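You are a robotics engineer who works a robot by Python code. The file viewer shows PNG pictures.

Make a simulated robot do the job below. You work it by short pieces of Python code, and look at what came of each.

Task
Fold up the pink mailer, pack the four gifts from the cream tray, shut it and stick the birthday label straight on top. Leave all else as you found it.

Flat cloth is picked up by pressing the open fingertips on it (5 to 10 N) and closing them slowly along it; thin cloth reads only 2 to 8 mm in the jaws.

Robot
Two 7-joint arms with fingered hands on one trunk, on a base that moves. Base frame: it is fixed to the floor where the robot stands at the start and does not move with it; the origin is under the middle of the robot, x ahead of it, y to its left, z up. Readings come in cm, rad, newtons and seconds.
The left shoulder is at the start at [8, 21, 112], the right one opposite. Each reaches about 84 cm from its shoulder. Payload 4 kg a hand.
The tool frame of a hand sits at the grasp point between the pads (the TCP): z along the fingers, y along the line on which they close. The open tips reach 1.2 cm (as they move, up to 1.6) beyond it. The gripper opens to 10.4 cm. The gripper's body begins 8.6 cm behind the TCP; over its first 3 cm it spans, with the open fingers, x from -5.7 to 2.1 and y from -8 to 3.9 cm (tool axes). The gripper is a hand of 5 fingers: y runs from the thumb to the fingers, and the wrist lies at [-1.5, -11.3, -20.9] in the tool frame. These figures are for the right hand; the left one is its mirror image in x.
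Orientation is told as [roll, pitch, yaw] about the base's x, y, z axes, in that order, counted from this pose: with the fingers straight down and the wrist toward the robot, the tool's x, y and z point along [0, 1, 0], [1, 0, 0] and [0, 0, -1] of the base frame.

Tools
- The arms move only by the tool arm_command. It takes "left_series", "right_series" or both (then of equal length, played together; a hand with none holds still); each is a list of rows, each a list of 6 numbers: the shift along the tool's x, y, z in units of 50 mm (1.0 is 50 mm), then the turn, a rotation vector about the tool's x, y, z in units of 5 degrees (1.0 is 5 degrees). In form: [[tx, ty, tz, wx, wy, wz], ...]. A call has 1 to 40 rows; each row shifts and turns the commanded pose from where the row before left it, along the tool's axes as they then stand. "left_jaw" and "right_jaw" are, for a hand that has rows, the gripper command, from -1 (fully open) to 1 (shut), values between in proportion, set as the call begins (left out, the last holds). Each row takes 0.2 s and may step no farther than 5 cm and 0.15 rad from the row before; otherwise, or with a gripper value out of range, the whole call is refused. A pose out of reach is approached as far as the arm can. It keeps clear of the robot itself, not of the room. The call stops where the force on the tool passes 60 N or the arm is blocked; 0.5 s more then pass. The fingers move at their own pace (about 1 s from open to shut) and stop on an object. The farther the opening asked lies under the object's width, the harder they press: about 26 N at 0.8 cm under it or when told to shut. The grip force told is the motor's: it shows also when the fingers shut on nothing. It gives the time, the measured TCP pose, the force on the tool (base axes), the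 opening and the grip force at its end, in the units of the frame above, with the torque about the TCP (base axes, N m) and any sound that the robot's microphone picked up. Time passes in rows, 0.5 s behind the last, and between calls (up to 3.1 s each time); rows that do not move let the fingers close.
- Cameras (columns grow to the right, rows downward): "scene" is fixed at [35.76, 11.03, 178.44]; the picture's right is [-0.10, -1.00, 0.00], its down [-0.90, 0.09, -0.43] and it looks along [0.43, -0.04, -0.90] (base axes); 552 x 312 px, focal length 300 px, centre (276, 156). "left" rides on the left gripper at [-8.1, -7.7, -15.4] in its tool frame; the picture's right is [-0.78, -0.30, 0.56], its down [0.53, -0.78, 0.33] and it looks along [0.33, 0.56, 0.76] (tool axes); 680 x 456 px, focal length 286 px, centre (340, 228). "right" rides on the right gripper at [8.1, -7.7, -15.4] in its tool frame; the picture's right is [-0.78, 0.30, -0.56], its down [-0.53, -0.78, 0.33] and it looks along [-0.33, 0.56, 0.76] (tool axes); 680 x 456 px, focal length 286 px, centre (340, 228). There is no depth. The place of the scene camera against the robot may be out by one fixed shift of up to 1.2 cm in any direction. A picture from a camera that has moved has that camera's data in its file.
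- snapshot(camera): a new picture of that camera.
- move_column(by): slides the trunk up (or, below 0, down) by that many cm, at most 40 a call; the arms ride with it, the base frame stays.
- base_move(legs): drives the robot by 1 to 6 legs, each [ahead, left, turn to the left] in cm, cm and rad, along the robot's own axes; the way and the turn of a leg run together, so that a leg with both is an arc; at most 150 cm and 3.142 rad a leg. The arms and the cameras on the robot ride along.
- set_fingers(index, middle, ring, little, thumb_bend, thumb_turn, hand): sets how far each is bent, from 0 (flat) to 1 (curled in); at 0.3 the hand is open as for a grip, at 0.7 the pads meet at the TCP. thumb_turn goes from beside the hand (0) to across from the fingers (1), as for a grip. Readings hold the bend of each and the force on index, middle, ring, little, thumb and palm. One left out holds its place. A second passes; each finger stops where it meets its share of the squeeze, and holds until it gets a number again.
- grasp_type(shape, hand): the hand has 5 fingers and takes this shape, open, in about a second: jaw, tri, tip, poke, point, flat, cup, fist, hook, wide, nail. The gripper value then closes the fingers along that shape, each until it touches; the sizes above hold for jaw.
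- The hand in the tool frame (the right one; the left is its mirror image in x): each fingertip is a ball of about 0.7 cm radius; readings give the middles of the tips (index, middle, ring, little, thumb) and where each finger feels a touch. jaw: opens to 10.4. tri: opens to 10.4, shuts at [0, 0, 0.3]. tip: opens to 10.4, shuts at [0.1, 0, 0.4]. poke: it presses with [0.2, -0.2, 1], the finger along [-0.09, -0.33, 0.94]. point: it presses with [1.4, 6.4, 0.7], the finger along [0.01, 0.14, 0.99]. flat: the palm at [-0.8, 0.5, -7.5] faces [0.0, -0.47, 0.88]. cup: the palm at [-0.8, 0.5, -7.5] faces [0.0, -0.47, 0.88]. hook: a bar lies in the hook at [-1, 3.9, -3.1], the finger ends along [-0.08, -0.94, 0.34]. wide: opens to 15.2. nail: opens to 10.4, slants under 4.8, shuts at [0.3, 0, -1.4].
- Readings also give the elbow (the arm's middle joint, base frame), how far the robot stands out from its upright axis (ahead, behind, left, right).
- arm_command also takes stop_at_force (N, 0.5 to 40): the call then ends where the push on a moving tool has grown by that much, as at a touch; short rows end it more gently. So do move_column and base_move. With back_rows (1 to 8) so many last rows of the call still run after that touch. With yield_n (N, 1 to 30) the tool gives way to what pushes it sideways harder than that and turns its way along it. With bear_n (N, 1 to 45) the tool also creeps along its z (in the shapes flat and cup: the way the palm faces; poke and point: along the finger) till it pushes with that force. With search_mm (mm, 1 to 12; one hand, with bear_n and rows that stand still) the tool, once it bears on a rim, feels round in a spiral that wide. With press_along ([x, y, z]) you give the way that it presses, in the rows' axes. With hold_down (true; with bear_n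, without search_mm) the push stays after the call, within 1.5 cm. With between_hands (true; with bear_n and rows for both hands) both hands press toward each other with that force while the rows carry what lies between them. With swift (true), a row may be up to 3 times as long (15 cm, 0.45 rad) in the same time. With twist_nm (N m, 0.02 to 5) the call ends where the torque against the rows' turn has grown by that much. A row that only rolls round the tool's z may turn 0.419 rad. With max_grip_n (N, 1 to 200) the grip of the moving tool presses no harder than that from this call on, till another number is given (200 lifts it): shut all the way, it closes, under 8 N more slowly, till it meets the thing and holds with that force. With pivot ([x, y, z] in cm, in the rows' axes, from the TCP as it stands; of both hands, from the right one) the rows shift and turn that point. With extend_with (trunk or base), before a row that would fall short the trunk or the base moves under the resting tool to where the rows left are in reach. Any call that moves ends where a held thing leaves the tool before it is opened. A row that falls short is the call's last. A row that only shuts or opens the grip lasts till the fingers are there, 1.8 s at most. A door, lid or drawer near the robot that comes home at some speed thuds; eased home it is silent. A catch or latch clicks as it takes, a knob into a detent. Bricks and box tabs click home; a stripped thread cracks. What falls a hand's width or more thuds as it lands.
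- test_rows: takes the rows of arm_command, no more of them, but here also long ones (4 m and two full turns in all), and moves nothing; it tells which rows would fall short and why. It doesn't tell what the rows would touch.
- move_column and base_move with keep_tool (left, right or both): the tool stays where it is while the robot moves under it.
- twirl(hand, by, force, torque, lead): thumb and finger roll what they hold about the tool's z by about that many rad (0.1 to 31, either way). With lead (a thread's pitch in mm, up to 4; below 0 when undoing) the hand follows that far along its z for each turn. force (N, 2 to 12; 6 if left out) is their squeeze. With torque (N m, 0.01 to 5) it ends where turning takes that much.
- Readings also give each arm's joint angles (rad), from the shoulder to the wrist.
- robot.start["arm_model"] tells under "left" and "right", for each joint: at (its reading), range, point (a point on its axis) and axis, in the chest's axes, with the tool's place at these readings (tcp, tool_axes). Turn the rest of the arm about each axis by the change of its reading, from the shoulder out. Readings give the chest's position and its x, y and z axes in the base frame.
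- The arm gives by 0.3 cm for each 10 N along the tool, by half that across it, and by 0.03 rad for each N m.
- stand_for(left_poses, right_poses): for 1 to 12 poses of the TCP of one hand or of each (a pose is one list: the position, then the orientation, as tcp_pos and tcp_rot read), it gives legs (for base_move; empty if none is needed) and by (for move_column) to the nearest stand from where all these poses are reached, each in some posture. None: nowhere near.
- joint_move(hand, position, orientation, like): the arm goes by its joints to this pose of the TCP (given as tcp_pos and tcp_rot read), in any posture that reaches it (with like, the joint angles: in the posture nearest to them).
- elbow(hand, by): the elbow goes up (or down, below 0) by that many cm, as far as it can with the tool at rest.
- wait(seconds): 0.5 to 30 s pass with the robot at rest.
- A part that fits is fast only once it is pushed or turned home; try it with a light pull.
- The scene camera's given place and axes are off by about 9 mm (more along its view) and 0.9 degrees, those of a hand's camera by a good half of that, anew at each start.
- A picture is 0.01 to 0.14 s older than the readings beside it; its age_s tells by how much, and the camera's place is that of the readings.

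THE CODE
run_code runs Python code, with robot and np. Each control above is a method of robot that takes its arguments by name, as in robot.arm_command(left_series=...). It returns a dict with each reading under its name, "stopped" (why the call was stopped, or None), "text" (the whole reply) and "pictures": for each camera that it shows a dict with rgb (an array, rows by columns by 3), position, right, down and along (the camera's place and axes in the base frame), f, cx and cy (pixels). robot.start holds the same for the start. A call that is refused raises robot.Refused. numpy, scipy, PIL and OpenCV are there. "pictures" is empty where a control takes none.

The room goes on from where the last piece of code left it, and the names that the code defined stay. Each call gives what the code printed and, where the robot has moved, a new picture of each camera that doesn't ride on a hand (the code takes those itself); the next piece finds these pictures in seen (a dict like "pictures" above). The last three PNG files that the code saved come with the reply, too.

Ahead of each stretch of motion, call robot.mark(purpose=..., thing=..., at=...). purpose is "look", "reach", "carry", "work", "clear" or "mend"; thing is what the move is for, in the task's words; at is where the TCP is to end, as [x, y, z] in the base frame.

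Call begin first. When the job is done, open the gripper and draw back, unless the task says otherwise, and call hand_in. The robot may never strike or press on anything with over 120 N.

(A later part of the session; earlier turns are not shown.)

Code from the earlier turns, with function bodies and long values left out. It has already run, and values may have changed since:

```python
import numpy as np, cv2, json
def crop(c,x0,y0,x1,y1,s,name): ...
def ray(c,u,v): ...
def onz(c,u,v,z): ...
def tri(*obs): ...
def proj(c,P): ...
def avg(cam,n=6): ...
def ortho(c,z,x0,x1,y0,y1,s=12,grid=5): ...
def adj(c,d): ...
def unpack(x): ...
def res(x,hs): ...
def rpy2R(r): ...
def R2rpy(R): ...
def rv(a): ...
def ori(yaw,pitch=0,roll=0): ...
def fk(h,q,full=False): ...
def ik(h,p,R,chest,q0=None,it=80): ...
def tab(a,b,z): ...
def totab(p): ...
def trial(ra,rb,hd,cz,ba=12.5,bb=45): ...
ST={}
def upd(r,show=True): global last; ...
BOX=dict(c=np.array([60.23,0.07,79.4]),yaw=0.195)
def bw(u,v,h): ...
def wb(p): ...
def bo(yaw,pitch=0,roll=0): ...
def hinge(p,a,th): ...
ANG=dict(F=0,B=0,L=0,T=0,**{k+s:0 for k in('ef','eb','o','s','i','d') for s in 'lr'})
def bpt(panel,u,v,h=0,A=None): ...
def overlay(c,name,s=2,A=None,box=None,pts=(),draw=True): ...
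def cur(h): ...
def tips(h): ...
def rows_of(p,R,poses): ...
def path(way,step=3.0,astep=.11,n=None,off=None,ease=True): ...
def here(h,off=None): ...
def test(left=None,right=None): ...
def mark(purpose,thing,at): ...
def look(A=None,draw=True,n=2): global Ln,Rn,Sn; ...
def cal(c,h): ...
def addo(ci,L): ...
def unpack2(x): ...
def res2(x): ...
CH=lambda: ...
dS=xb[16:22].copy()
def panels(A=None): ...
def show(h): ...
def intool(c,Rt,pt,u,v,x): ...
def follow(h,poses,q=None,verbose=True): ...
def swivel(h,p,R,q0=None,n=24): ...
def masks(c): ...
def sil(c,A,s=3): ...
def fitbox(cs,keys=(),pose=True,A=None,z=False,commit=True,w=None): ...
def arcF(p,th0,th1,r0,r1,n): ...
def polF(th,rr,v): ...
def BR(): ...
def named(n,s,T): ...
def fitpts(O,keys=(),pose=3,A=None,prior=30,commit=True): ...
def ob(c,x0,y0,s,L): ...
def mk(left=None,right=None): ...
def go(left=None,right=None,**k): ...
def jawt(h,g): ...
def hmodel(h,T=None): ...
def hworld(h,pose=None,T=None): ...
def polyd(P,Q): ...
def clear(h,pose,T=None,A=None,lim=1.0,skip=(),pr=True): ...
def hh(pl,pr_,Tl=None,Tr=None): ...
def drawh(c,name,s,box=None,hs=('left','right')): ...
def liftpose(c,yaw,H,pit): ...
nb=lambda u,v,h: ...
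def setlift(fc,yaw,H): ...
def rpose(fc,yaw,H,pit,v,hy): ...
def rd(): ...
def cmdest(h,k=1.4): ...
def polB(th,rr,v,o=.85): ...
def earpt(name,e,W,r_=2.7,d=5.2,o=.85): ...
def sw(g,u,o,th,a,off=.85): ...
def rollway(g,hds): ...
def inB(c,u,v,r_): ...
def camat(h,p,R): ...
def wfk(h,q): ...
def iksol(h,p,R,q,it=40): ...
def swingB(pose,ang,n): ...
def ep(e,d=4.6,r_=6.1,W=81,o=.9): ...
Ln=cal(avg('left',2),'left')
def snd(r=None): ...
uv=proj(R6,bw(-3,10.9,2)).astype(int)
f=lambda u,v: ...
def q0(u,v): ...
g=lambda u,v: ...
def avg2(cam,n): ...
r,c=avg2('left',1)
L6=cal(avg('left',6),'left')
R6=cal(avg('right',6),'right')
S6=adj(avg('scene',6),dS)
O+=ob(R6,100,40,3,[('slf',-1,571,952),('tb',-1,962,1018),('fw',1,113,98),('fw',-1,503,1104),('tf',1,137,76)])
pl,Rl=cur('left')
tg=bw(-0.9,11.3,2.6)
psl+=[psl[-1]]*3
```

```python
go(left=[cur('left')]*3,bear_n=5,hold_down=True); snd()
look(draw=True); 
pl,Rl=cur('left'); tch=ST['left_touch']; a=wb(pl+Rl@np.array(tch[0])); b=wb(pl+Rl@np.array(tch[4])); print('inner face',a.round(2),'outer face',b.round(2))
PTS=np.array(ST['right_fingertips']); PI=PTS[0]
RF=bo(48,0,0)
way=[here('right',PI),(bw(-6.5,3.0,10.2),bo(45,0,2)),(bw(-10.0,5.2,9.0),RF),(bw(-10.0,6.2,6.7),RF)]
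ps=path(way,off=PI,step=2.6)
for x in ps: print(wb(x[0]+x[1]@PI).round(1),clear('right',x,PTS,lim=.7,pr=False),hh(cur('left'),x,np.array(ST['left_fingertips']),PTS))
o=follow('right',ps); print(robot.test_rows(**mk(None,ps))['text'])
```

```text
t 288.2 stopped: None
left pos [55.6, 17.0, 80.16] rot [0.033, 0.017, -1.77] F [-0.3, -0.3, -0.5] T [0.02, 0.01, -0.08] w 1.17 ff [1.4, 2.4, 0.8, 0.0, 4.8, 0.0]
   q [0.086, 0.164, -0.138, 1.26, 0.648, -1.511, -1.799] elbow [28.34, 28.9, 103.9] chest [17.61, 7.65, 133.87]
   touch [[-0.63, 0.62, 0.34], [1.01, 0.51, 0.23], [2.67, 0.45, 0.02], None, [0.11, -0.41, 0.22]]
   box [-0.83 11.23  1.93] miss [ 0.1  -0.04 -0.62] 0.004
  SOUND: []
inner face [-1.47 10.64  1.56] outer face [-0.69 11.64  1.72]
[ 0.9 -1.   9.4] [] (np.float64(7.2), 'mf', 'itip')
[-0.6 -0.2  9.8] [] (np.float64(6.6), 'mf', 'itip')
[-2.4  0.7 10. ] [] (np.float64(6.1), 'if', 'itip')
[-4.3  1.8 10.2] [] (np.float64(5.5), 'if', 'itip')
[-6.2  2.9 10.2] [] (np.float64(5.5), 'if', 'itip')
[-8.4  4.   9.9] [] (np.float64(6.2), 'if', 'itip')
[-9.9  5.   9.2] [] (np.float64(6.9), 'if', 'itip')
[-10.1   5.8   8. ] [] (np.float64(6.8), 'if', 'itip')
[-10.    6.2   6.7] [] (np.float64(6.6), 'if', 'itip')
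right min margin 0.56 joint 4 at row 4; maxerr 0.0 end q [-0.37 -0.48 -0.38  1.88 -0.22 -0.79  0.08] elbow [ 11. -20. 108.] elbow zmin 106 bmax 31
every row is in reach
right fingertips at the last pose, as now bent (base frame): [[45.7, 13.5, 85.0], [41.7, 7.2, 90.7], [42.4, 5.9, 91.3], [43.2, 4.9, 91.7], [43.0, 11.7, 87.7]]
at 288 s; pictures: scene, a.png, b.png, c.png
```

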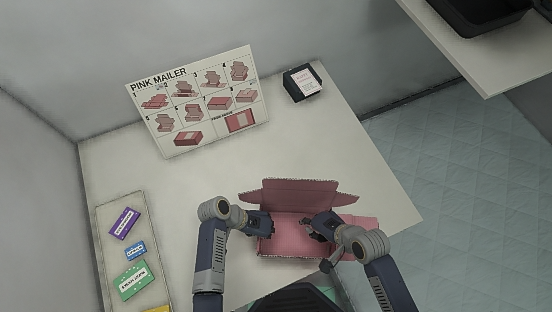

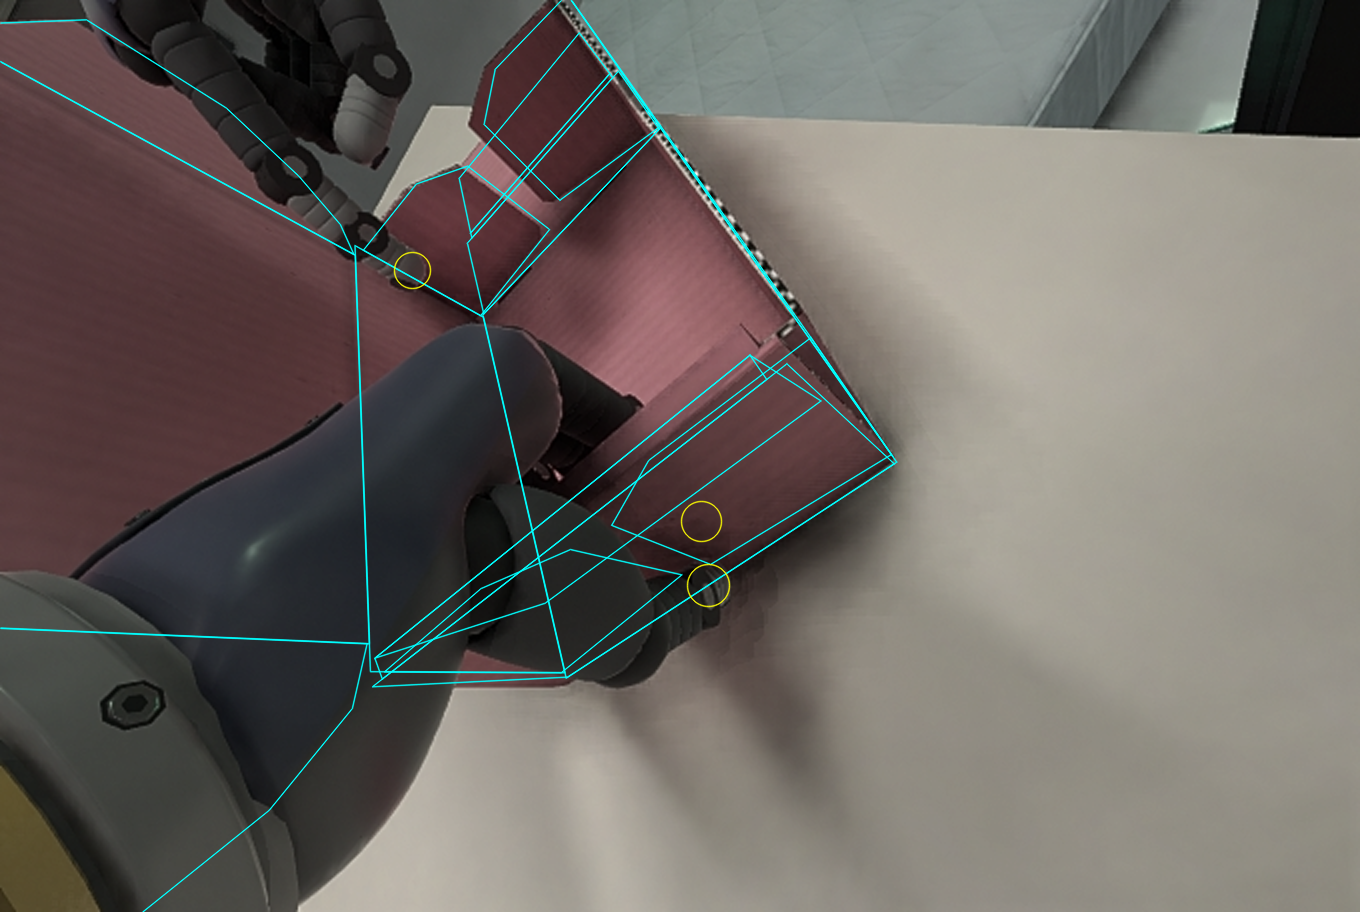

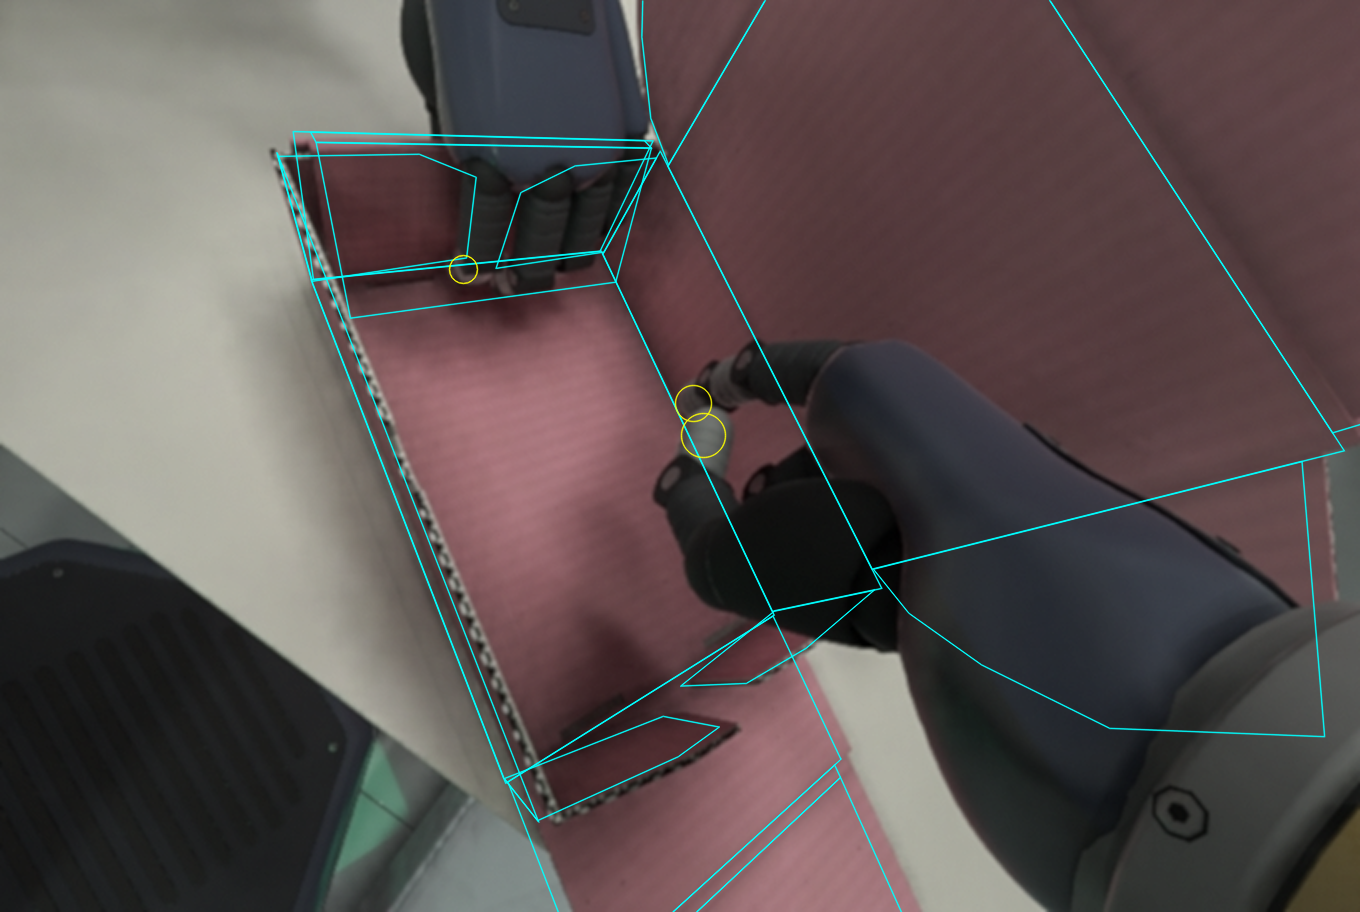

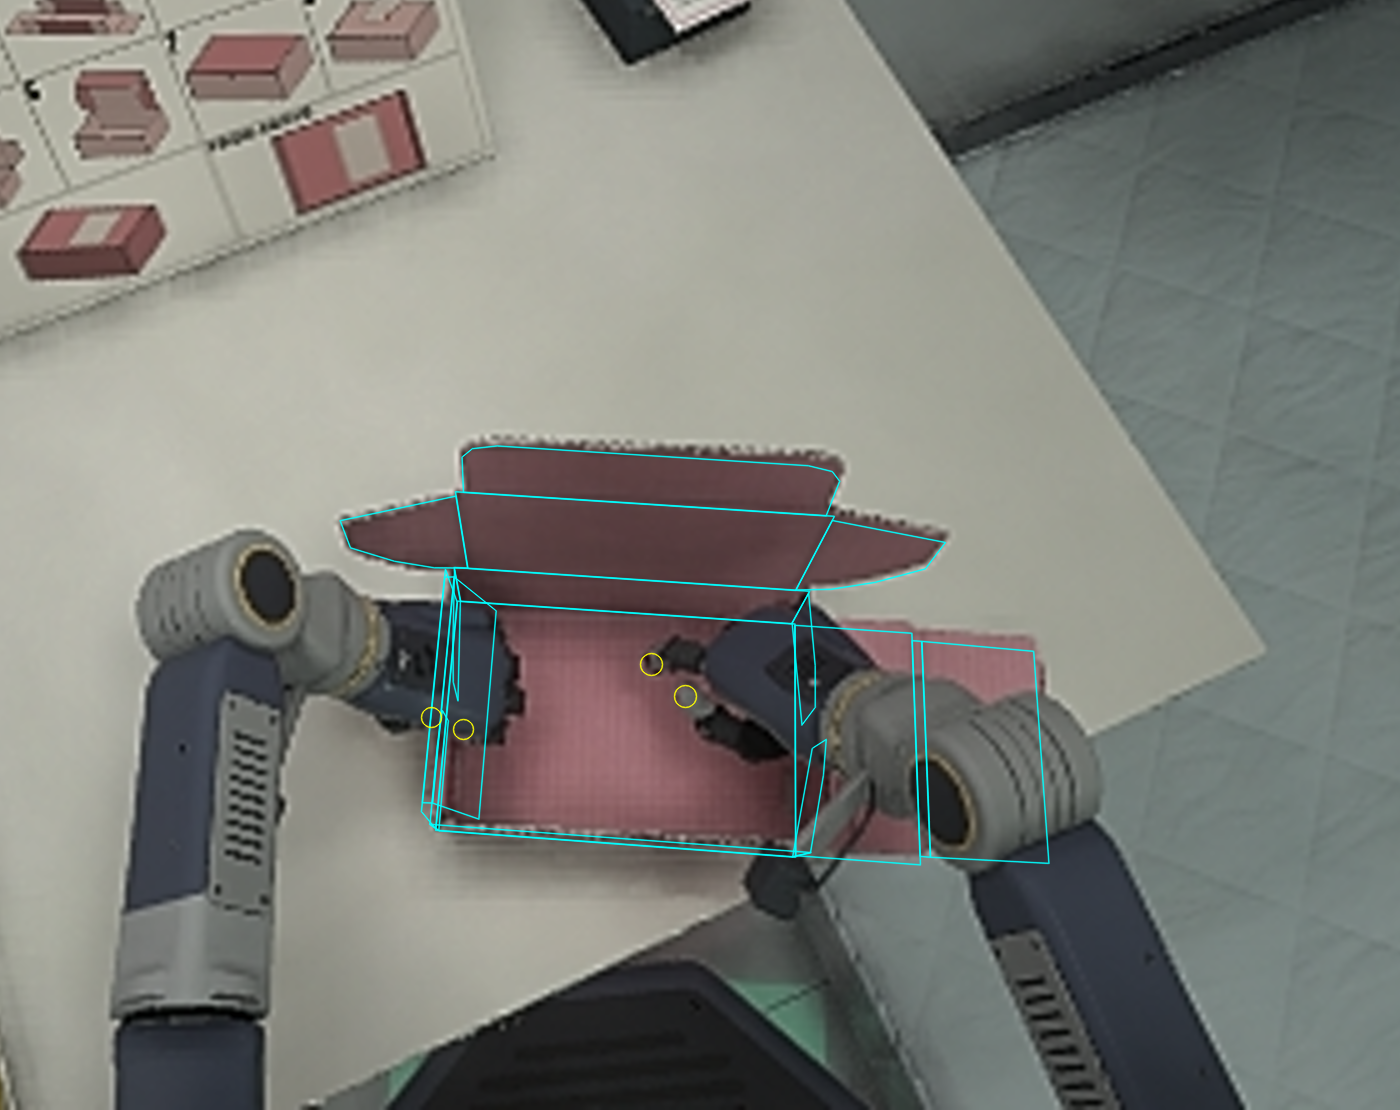

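```python
ANG.update(ol=90,sl=80,il=100,F=86)
BOX['yaw']=-0.143; BOX['c']=BOX['c']+np.array([.25,-.12,0])
mark('mend','pink mailer (front wall upright)',ps[-1][0])
go(right=ps); show('left'); print(last.get('left_still pressing with'))
p,R=cur('right')
go(right=path([(p,R),(p+BR()@np.array([2.1,0,0]),R)],n=7,ease=False),stop_at_force=5); snd(); print(wb(tips('right')[0]).round(2)); show('left')
ANG.update(F=90); look()
```

```text
t 291.0 stopped: None
right pos [41.4, 8.53, 85.17] rot [0.0, 0.007, 0.679] F [-0.2, 0.7, -0.6] T [-0.02, 0.0, -0.01] w 0.0 ff [0.0, 0.1, 0.1, 0.0, 0.0, 0.0]
   q [-0.377, -0.478, -0.384, 1.89, -0.229, -0.805, 0.089] elbow [11.27, -19.94, 108.06] chest [17.58, 7.58, 133.82]
   box [-13.73   0.92   6.94] miss [-0.22  0.04  0.21] 0.007
left pos [55.58, 16.88, 79.88] rot [0.035, 0.019, -1.768] F [-0.6, -0.1, 3.2] T [0.0, -0.06, 0.0] w 1.21 ff [1.6, 2.8, 0.7, 0.0, 5.2, 0.1]
   q [0.084, 0.166, -0.138, 1.251, 0.649, -1.503, -1.805] elbow [28.21, 29.29, 103.92] chest [17.58, 7.58, 133.82]
   touch [[-0.72, 0.56, 0.28], [0.97, 0.42, 0.34], [2.64, 0.34, -0.01], None, [0.13, -0.37, 0.14]]
5
t 292.9 stopped: None
right pos [43.41, 8.16, 85.14] rot [0.0, 0.008, 0.684] F [-3.2, -0.5, -0.4] T [0.02, -0.01, 0.15] w 9.6 ff [3.2, 0.0, 0.1, 0.1, 0.0, 0.1]
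   q [-0.386, -0.429, -0.332, 1.869, -0.152, -0.824, 0.024] elbow [12.18, -19.34, 107.26] chest [17.57, 7.56, 133.82]
   touch [[1.21, 6.72, -0.29], None, None, None, None]
   box [-11.69   0.84   6.91] miss [-0.07 -0.07 -0.03] 0.005
  SOUND: []
[-8.76  6.2   6.75]
left pos [55.59, 16.96, 79.94] rot [0.038, 0.017, -1.765] F [1.9, 0.8, 4.8] T [-0.02, -0.01, -0.02] w 1.21 ff [2.2, 2.4, 0.4, 0.0, 5.2, 0.0]
   q [0.084, 0.168, -0.138, 1.248, 0.651, -1.497, -1.805] elbow [28.21, 29.29, 103.92] chest [17.57, 7.56, 133.82]
   touch [[-0.64, 0.58, 0.26], [0.95, 0.4, 0.3], [2.68, 0.29, -0.05], None, [0.2, -0.41, 0.24]]
at 293 s; pictures: scene, a.png, b.png, c.png
```

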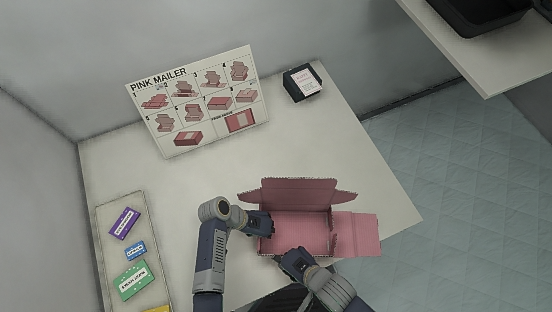

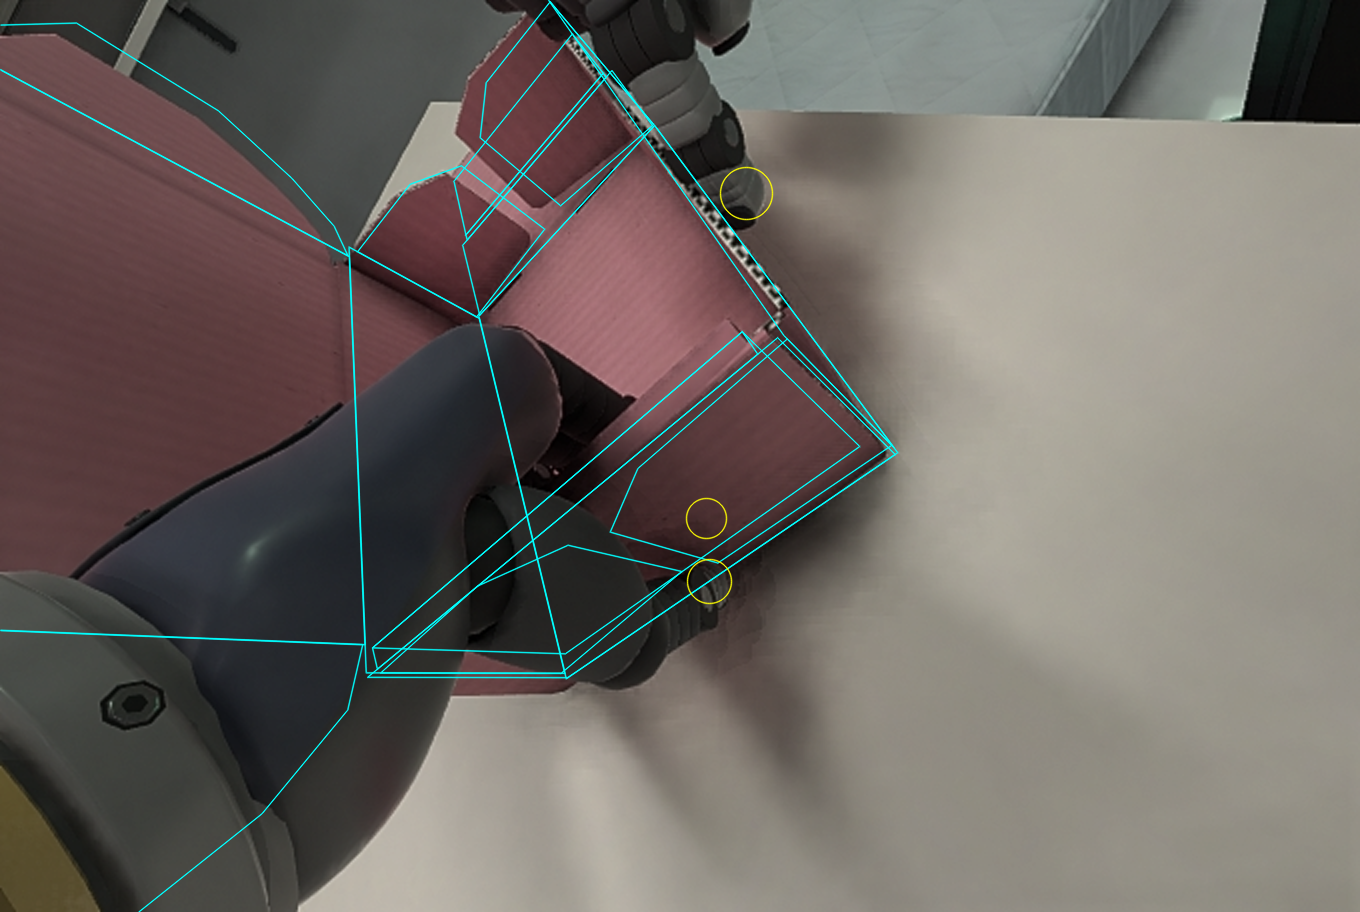

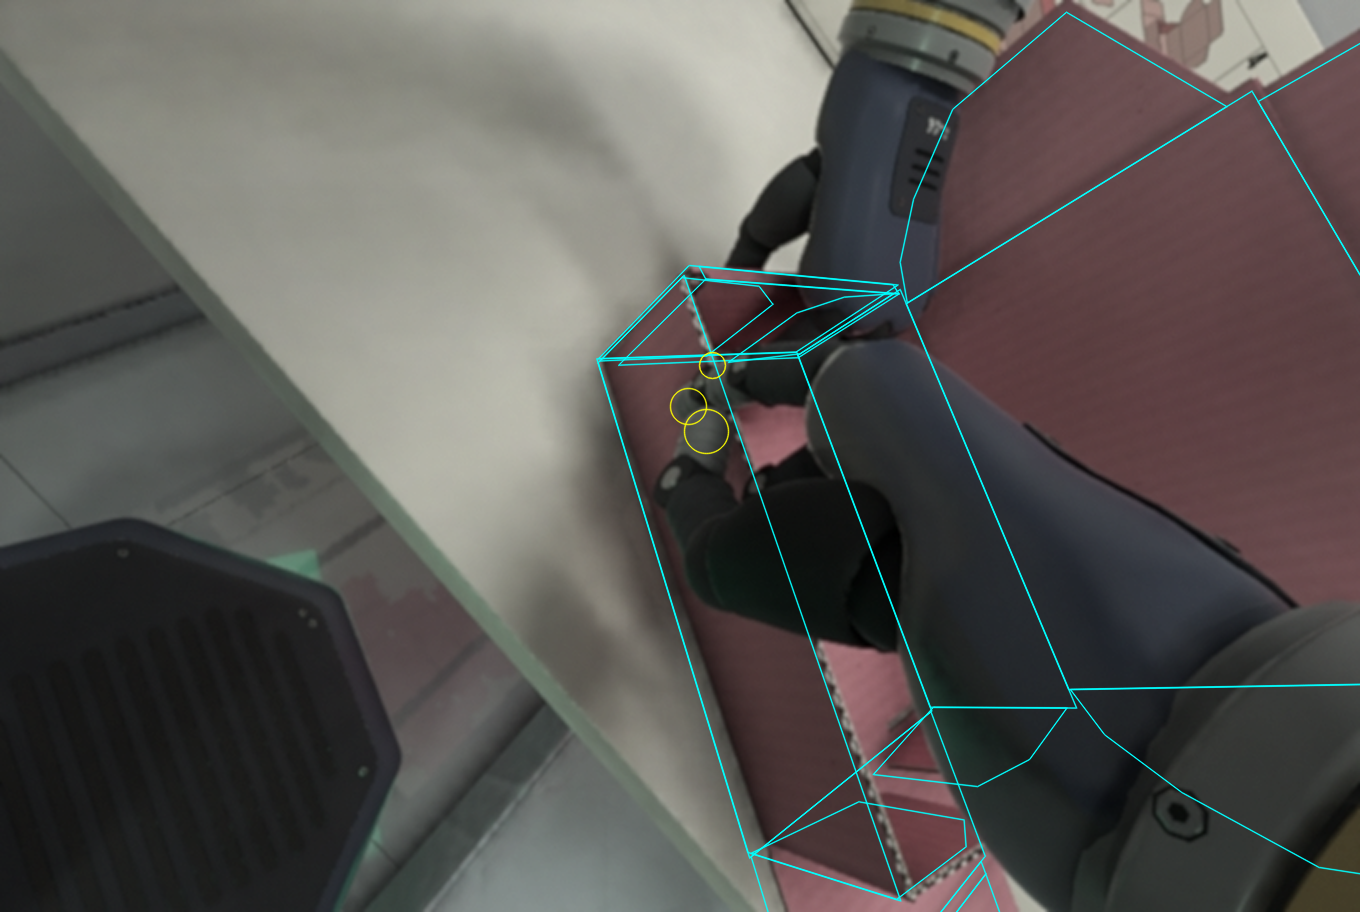

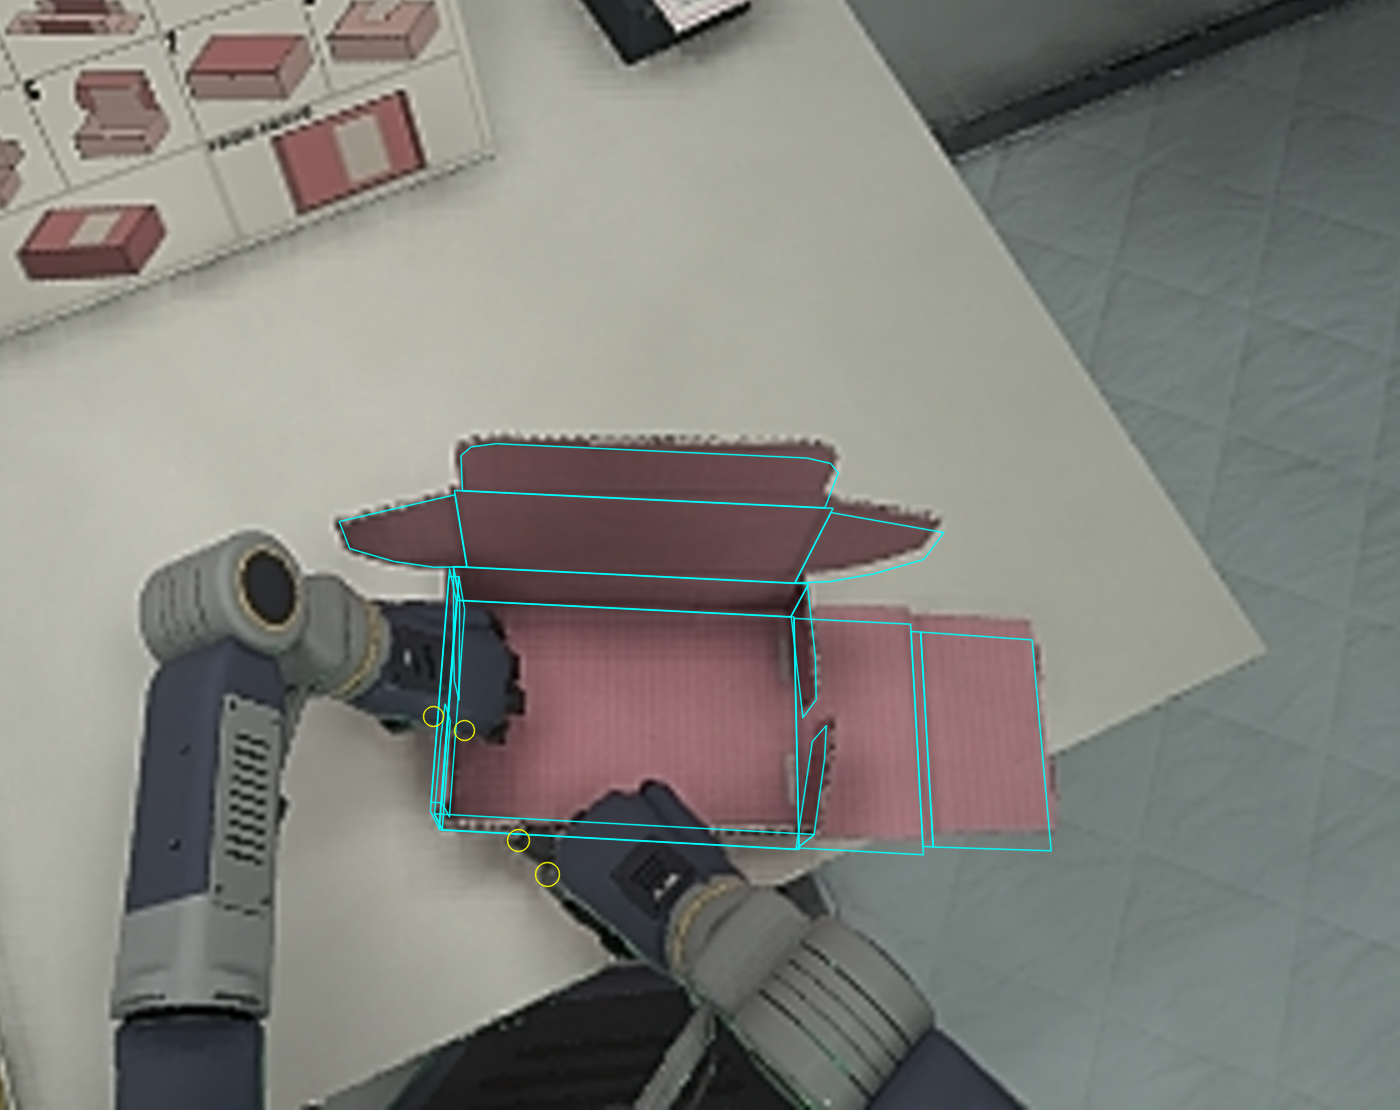

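```python
def setyaw(y,about):
    b=wb(about); BOX['yaw']=y; BOX['c']=np.r_[(about-BR()@b)[:2],BOX['c'][2]]
setyaw(-0.112,cur('left')[0])
pl,Rl=cur('left'); tch=ST['left_touch']; a=wb(pl+Rl@np.array(tch[0])); b=wb(pl+Rl@np.array(tch[4])); print('inner face',a.round(2),'outer face',b.round(2))
BOX['c']=BOX['c']+BR()@np.array([0,(a[1]+b[1])/2-11.22,0])
PTS=np.array(ST['right_fingertips']); PI=np.array([1.36,6.42,-.05])
RP=bo(56,3,0); i0,R=here('right',PI)
way=[(i0,R),(i0+BR()@np.array([-.7,.6,2.2]),bo(50,1,0)),(bw(-7.2,9.4,10.1),bo(54,2,0)),(bw(-5.4,10.7,9.6),RP)]
ps=path(way,off=PI,step=2.0)
for x in ps: print(wb(x[0]+x[1]@PI).round(1),clear('right',x,PTS,lim=.5,pr=False),hh(cur('left'),x,np.array(ST['left_fingertips']),PTS))
mark('work','pink mailer (press the left wall down into its slots)',ps[-1][0]-[0,0,1])
go(right=ps)
p,R=cur('right'); e=bw(-5.4,10.72,9.6)-tips('right')[0]; e[2]=0; print(e)
go(right=path([(p,R),(p+e+[0,0,-1.4],R)],n=4,ease=False),stop_at_force=3); snd(); print(wb(tips('right')[0]).round(2), wb(cur('right')[0]+cur('right')[1]@np.array(ST['right_touch'][0])).round(2) if 'right_touch' in last else None)
look(); crop(Ln,280,110,460,260,7,'a.png'); La_=Ln
```

```text
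inner face [-1.56 10.76  1.42] outer face [-0.65 11.68  1.48]
[-9.   6.9  8. ] [] (np.float64(5.7), 'if', 'if')
[-9.2  7.3  9.1] [] (np.float64(5.9), 'if', 'itip')
[-8.5  8.2  9.8] [] (np.float64(5.1), 'if', 'itip')
[-7.2  9.4 10.1] [] (np.float64(3.6), 'if', 'itip')
[-6.2 10.2  9.9] [] (np.float64(2.5), 'palm', 'if')
[-5.4 10.7  9.6] [] (np.float64(1.7), 'palm', 'if')
t 294.5 stopped: None
right pos [48.2, 11.05, 87.91] rot [0.001, 0.048, 0.856] F [-0.3, -1.0, -0.6] T [-0.01, 0.0, -0.02] w 9.6 ff [0.0, 0.1, 0.0, 0.1, 0.0, 0.0]
   q [-0.415, -0.161, -0.284, 1.826, 0.059, -1.082, -0.185] elbow [19.64, -16.64, 104.56] chest [17.71, 7.63, 133.75]
   box [-7.57  4.58  9.68] miss [ 0.28 -0.07 -0.21] 0.01
[-0.11068359  0.28504192  0.        ]
t 295.9 stopped: stopped in row 4 (right hand): the force on the tool changed by as much as was asked; the commanded pose now lies on the row's line, as far along as the tool got
right pos [48.19, 11.09, 87.24] rot [0.003, 0.045, 0.855] F [-0.2, -0.3, 1.0] T [0.07, -0.03, 0.0] w 9.6 ff [1.0, 0.0, 0.1, 0.0, 0.0, 0.1]
   q [-0.417, -0.164, -0.288, 1.801, 0.058, -1.051, -0.182] elbow [19.19, -16.74, 104.43] chest [17.67, 7.62, 133.75]
   touch [[1.47, 6.58, 0.5], None, None, None, None]
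   box [-7.59  4.62  9.01] miss [ 0.1  -0.25  0.73] 0.004
  SOUND: []
[-5.27 10.49  8.73] [-5.08 10.85  8.22]
at 296 s; pictures: scene, b.png, c.png, a.png
```

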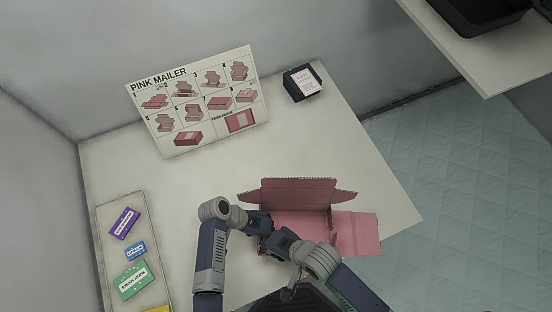

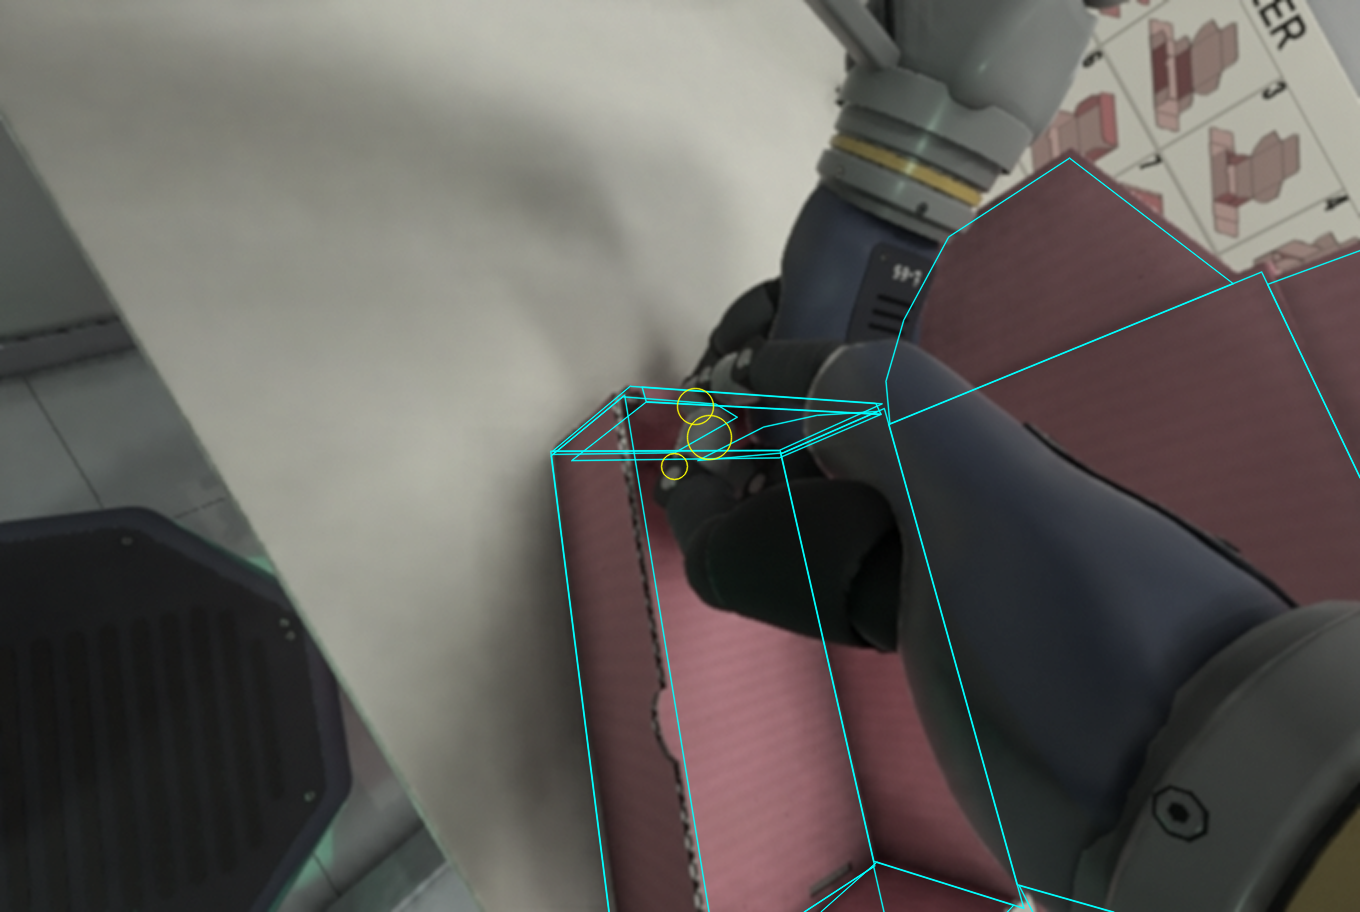

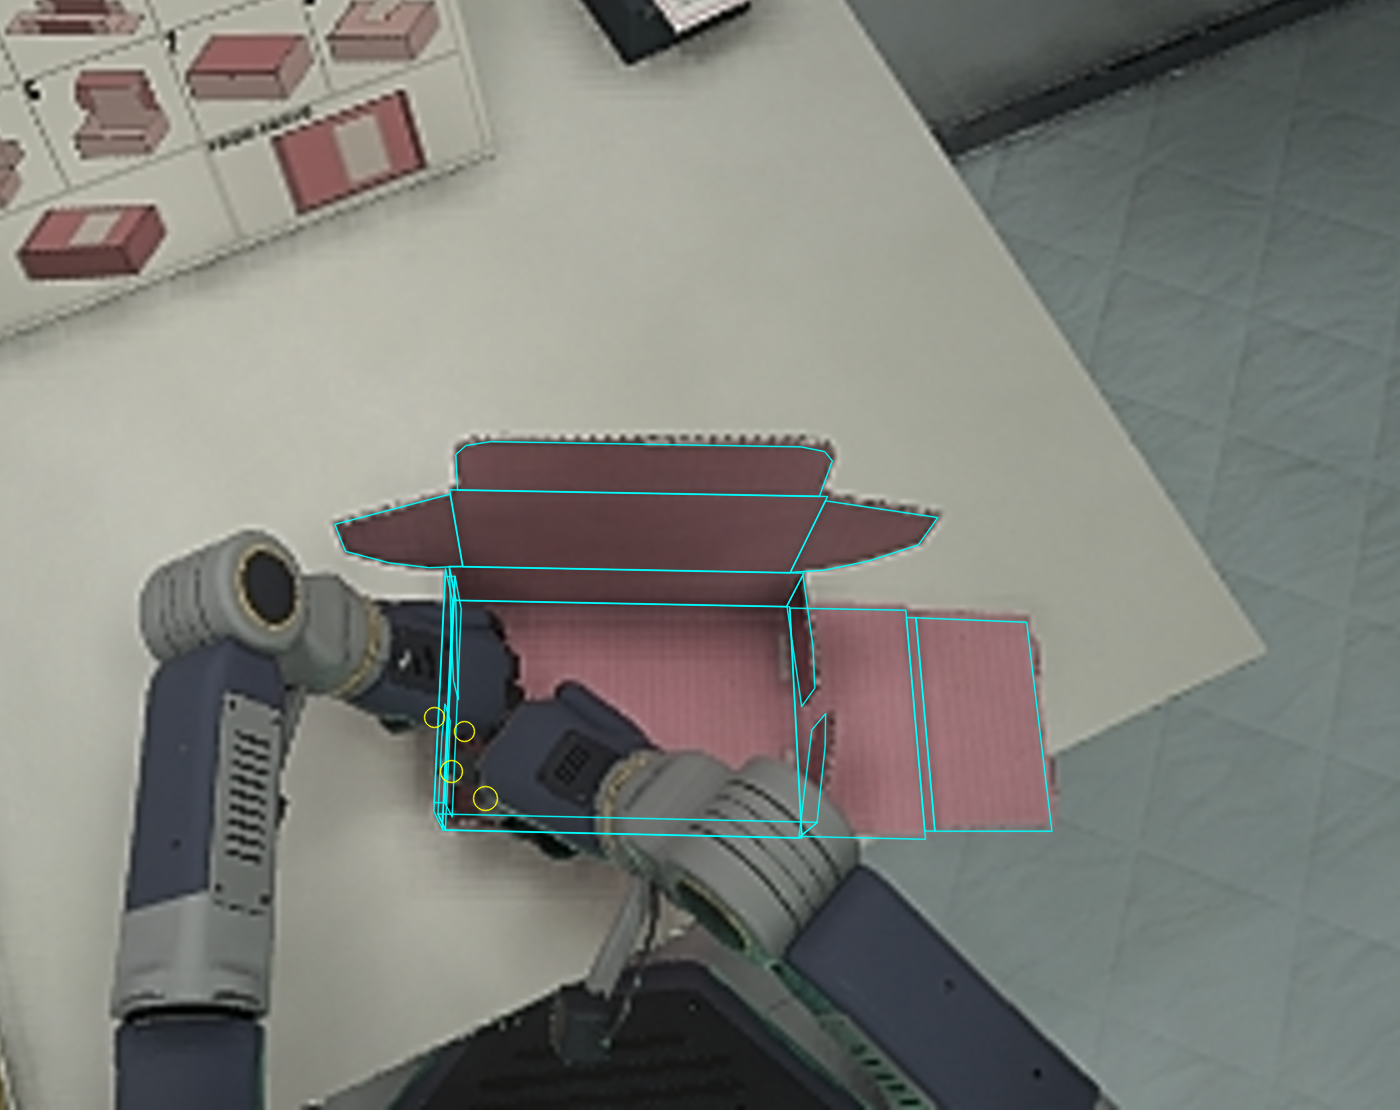

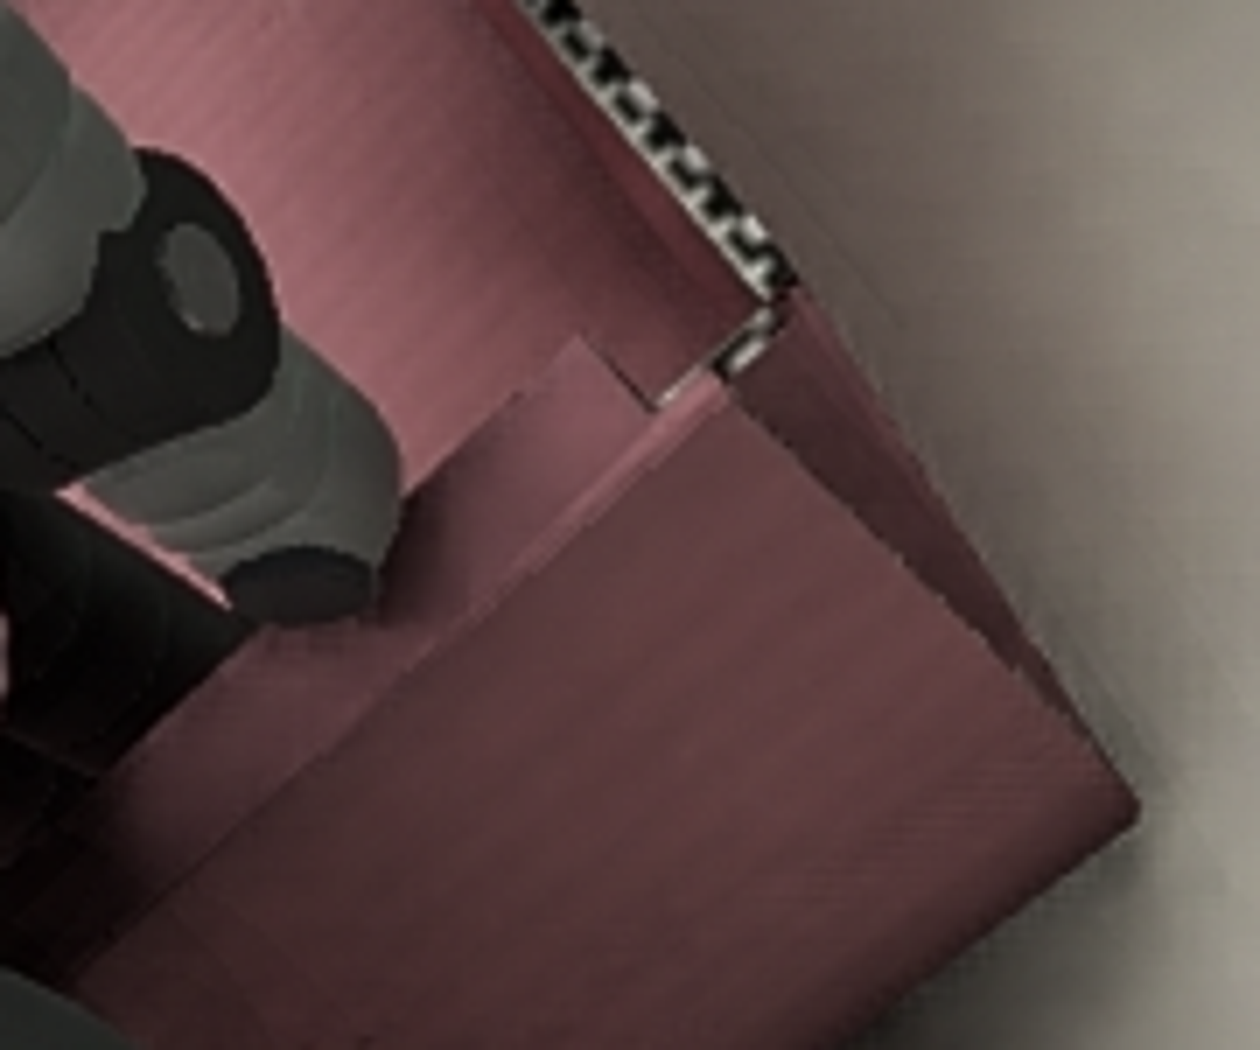

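```python
p,R=cur('right')
d=BR()@np.array([-.35,-1.05,-1.95])
ps=path([(p,R),(p+d,R)],n=6,ease=False)
go(right=ps+[ps[-1]],stop_at_force=36); snd(); print(wb(tips('right')[0]).round(2), wb(cur('right')[0]+cur('right')[1]@np.array(ST['right_touch'][0])).round(2) if 'right_touch' in last else None); show('left')
look(); crop(Ln,280,110,460,260,7,'a.png'); Lb_=Ln
```

```text
t 297.8 stopped: None
right pos [47.94, 10.49, 86.44] rot [0.007, -0.003, 0.855] F [-0.7, -0.1, 16.8] T [1.04, -0.6, 0.12] w 0.0 ff [17.0, 0.0, 0.1, 0.1, 0.0, 0.0]
   q [-0.405, -0.227, -0.255, 1.799, 0.101, -0.948, -0.251] elbow [17.74, -17.4, 104.96] chest [17.51, 7.64, 133.77]
   touch [[1.38, 7.43, 0.14], None, None, None, None]
   box [-7.77  4.    8.21] miss [0.22 0.4  1.15] 0.048
  SOUND: ['heard: click, click']
[-5.16 10.41  8.5 ] [-4.68 10.9   8.1 ]
left pos [55.57, 16.97, 79.75] rot [0.038, 0.019, -1.766] F [3.3, -0.4, 2.8] T [0.0, 0.01, 0.01] w 1.12 ff [2.6, 1.8, 0.6, 0.0, 5.0, 0.0]
   q [0.084, 0.168, -0.138, 1.239, 0.651, -1.492, -1.81] elbow [28.21, 29.29, 103.92] chest [17.51, 7.64, 133.77]
   touch [[-0.71, 0.68, 0.26], [0.96, 0.43, 0.48], [2.66, 0.3, 0.01], None, [0.07, -0.42, 0.29]]
at 298 s; pictures: scene, b.png, c.png, a.png
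```

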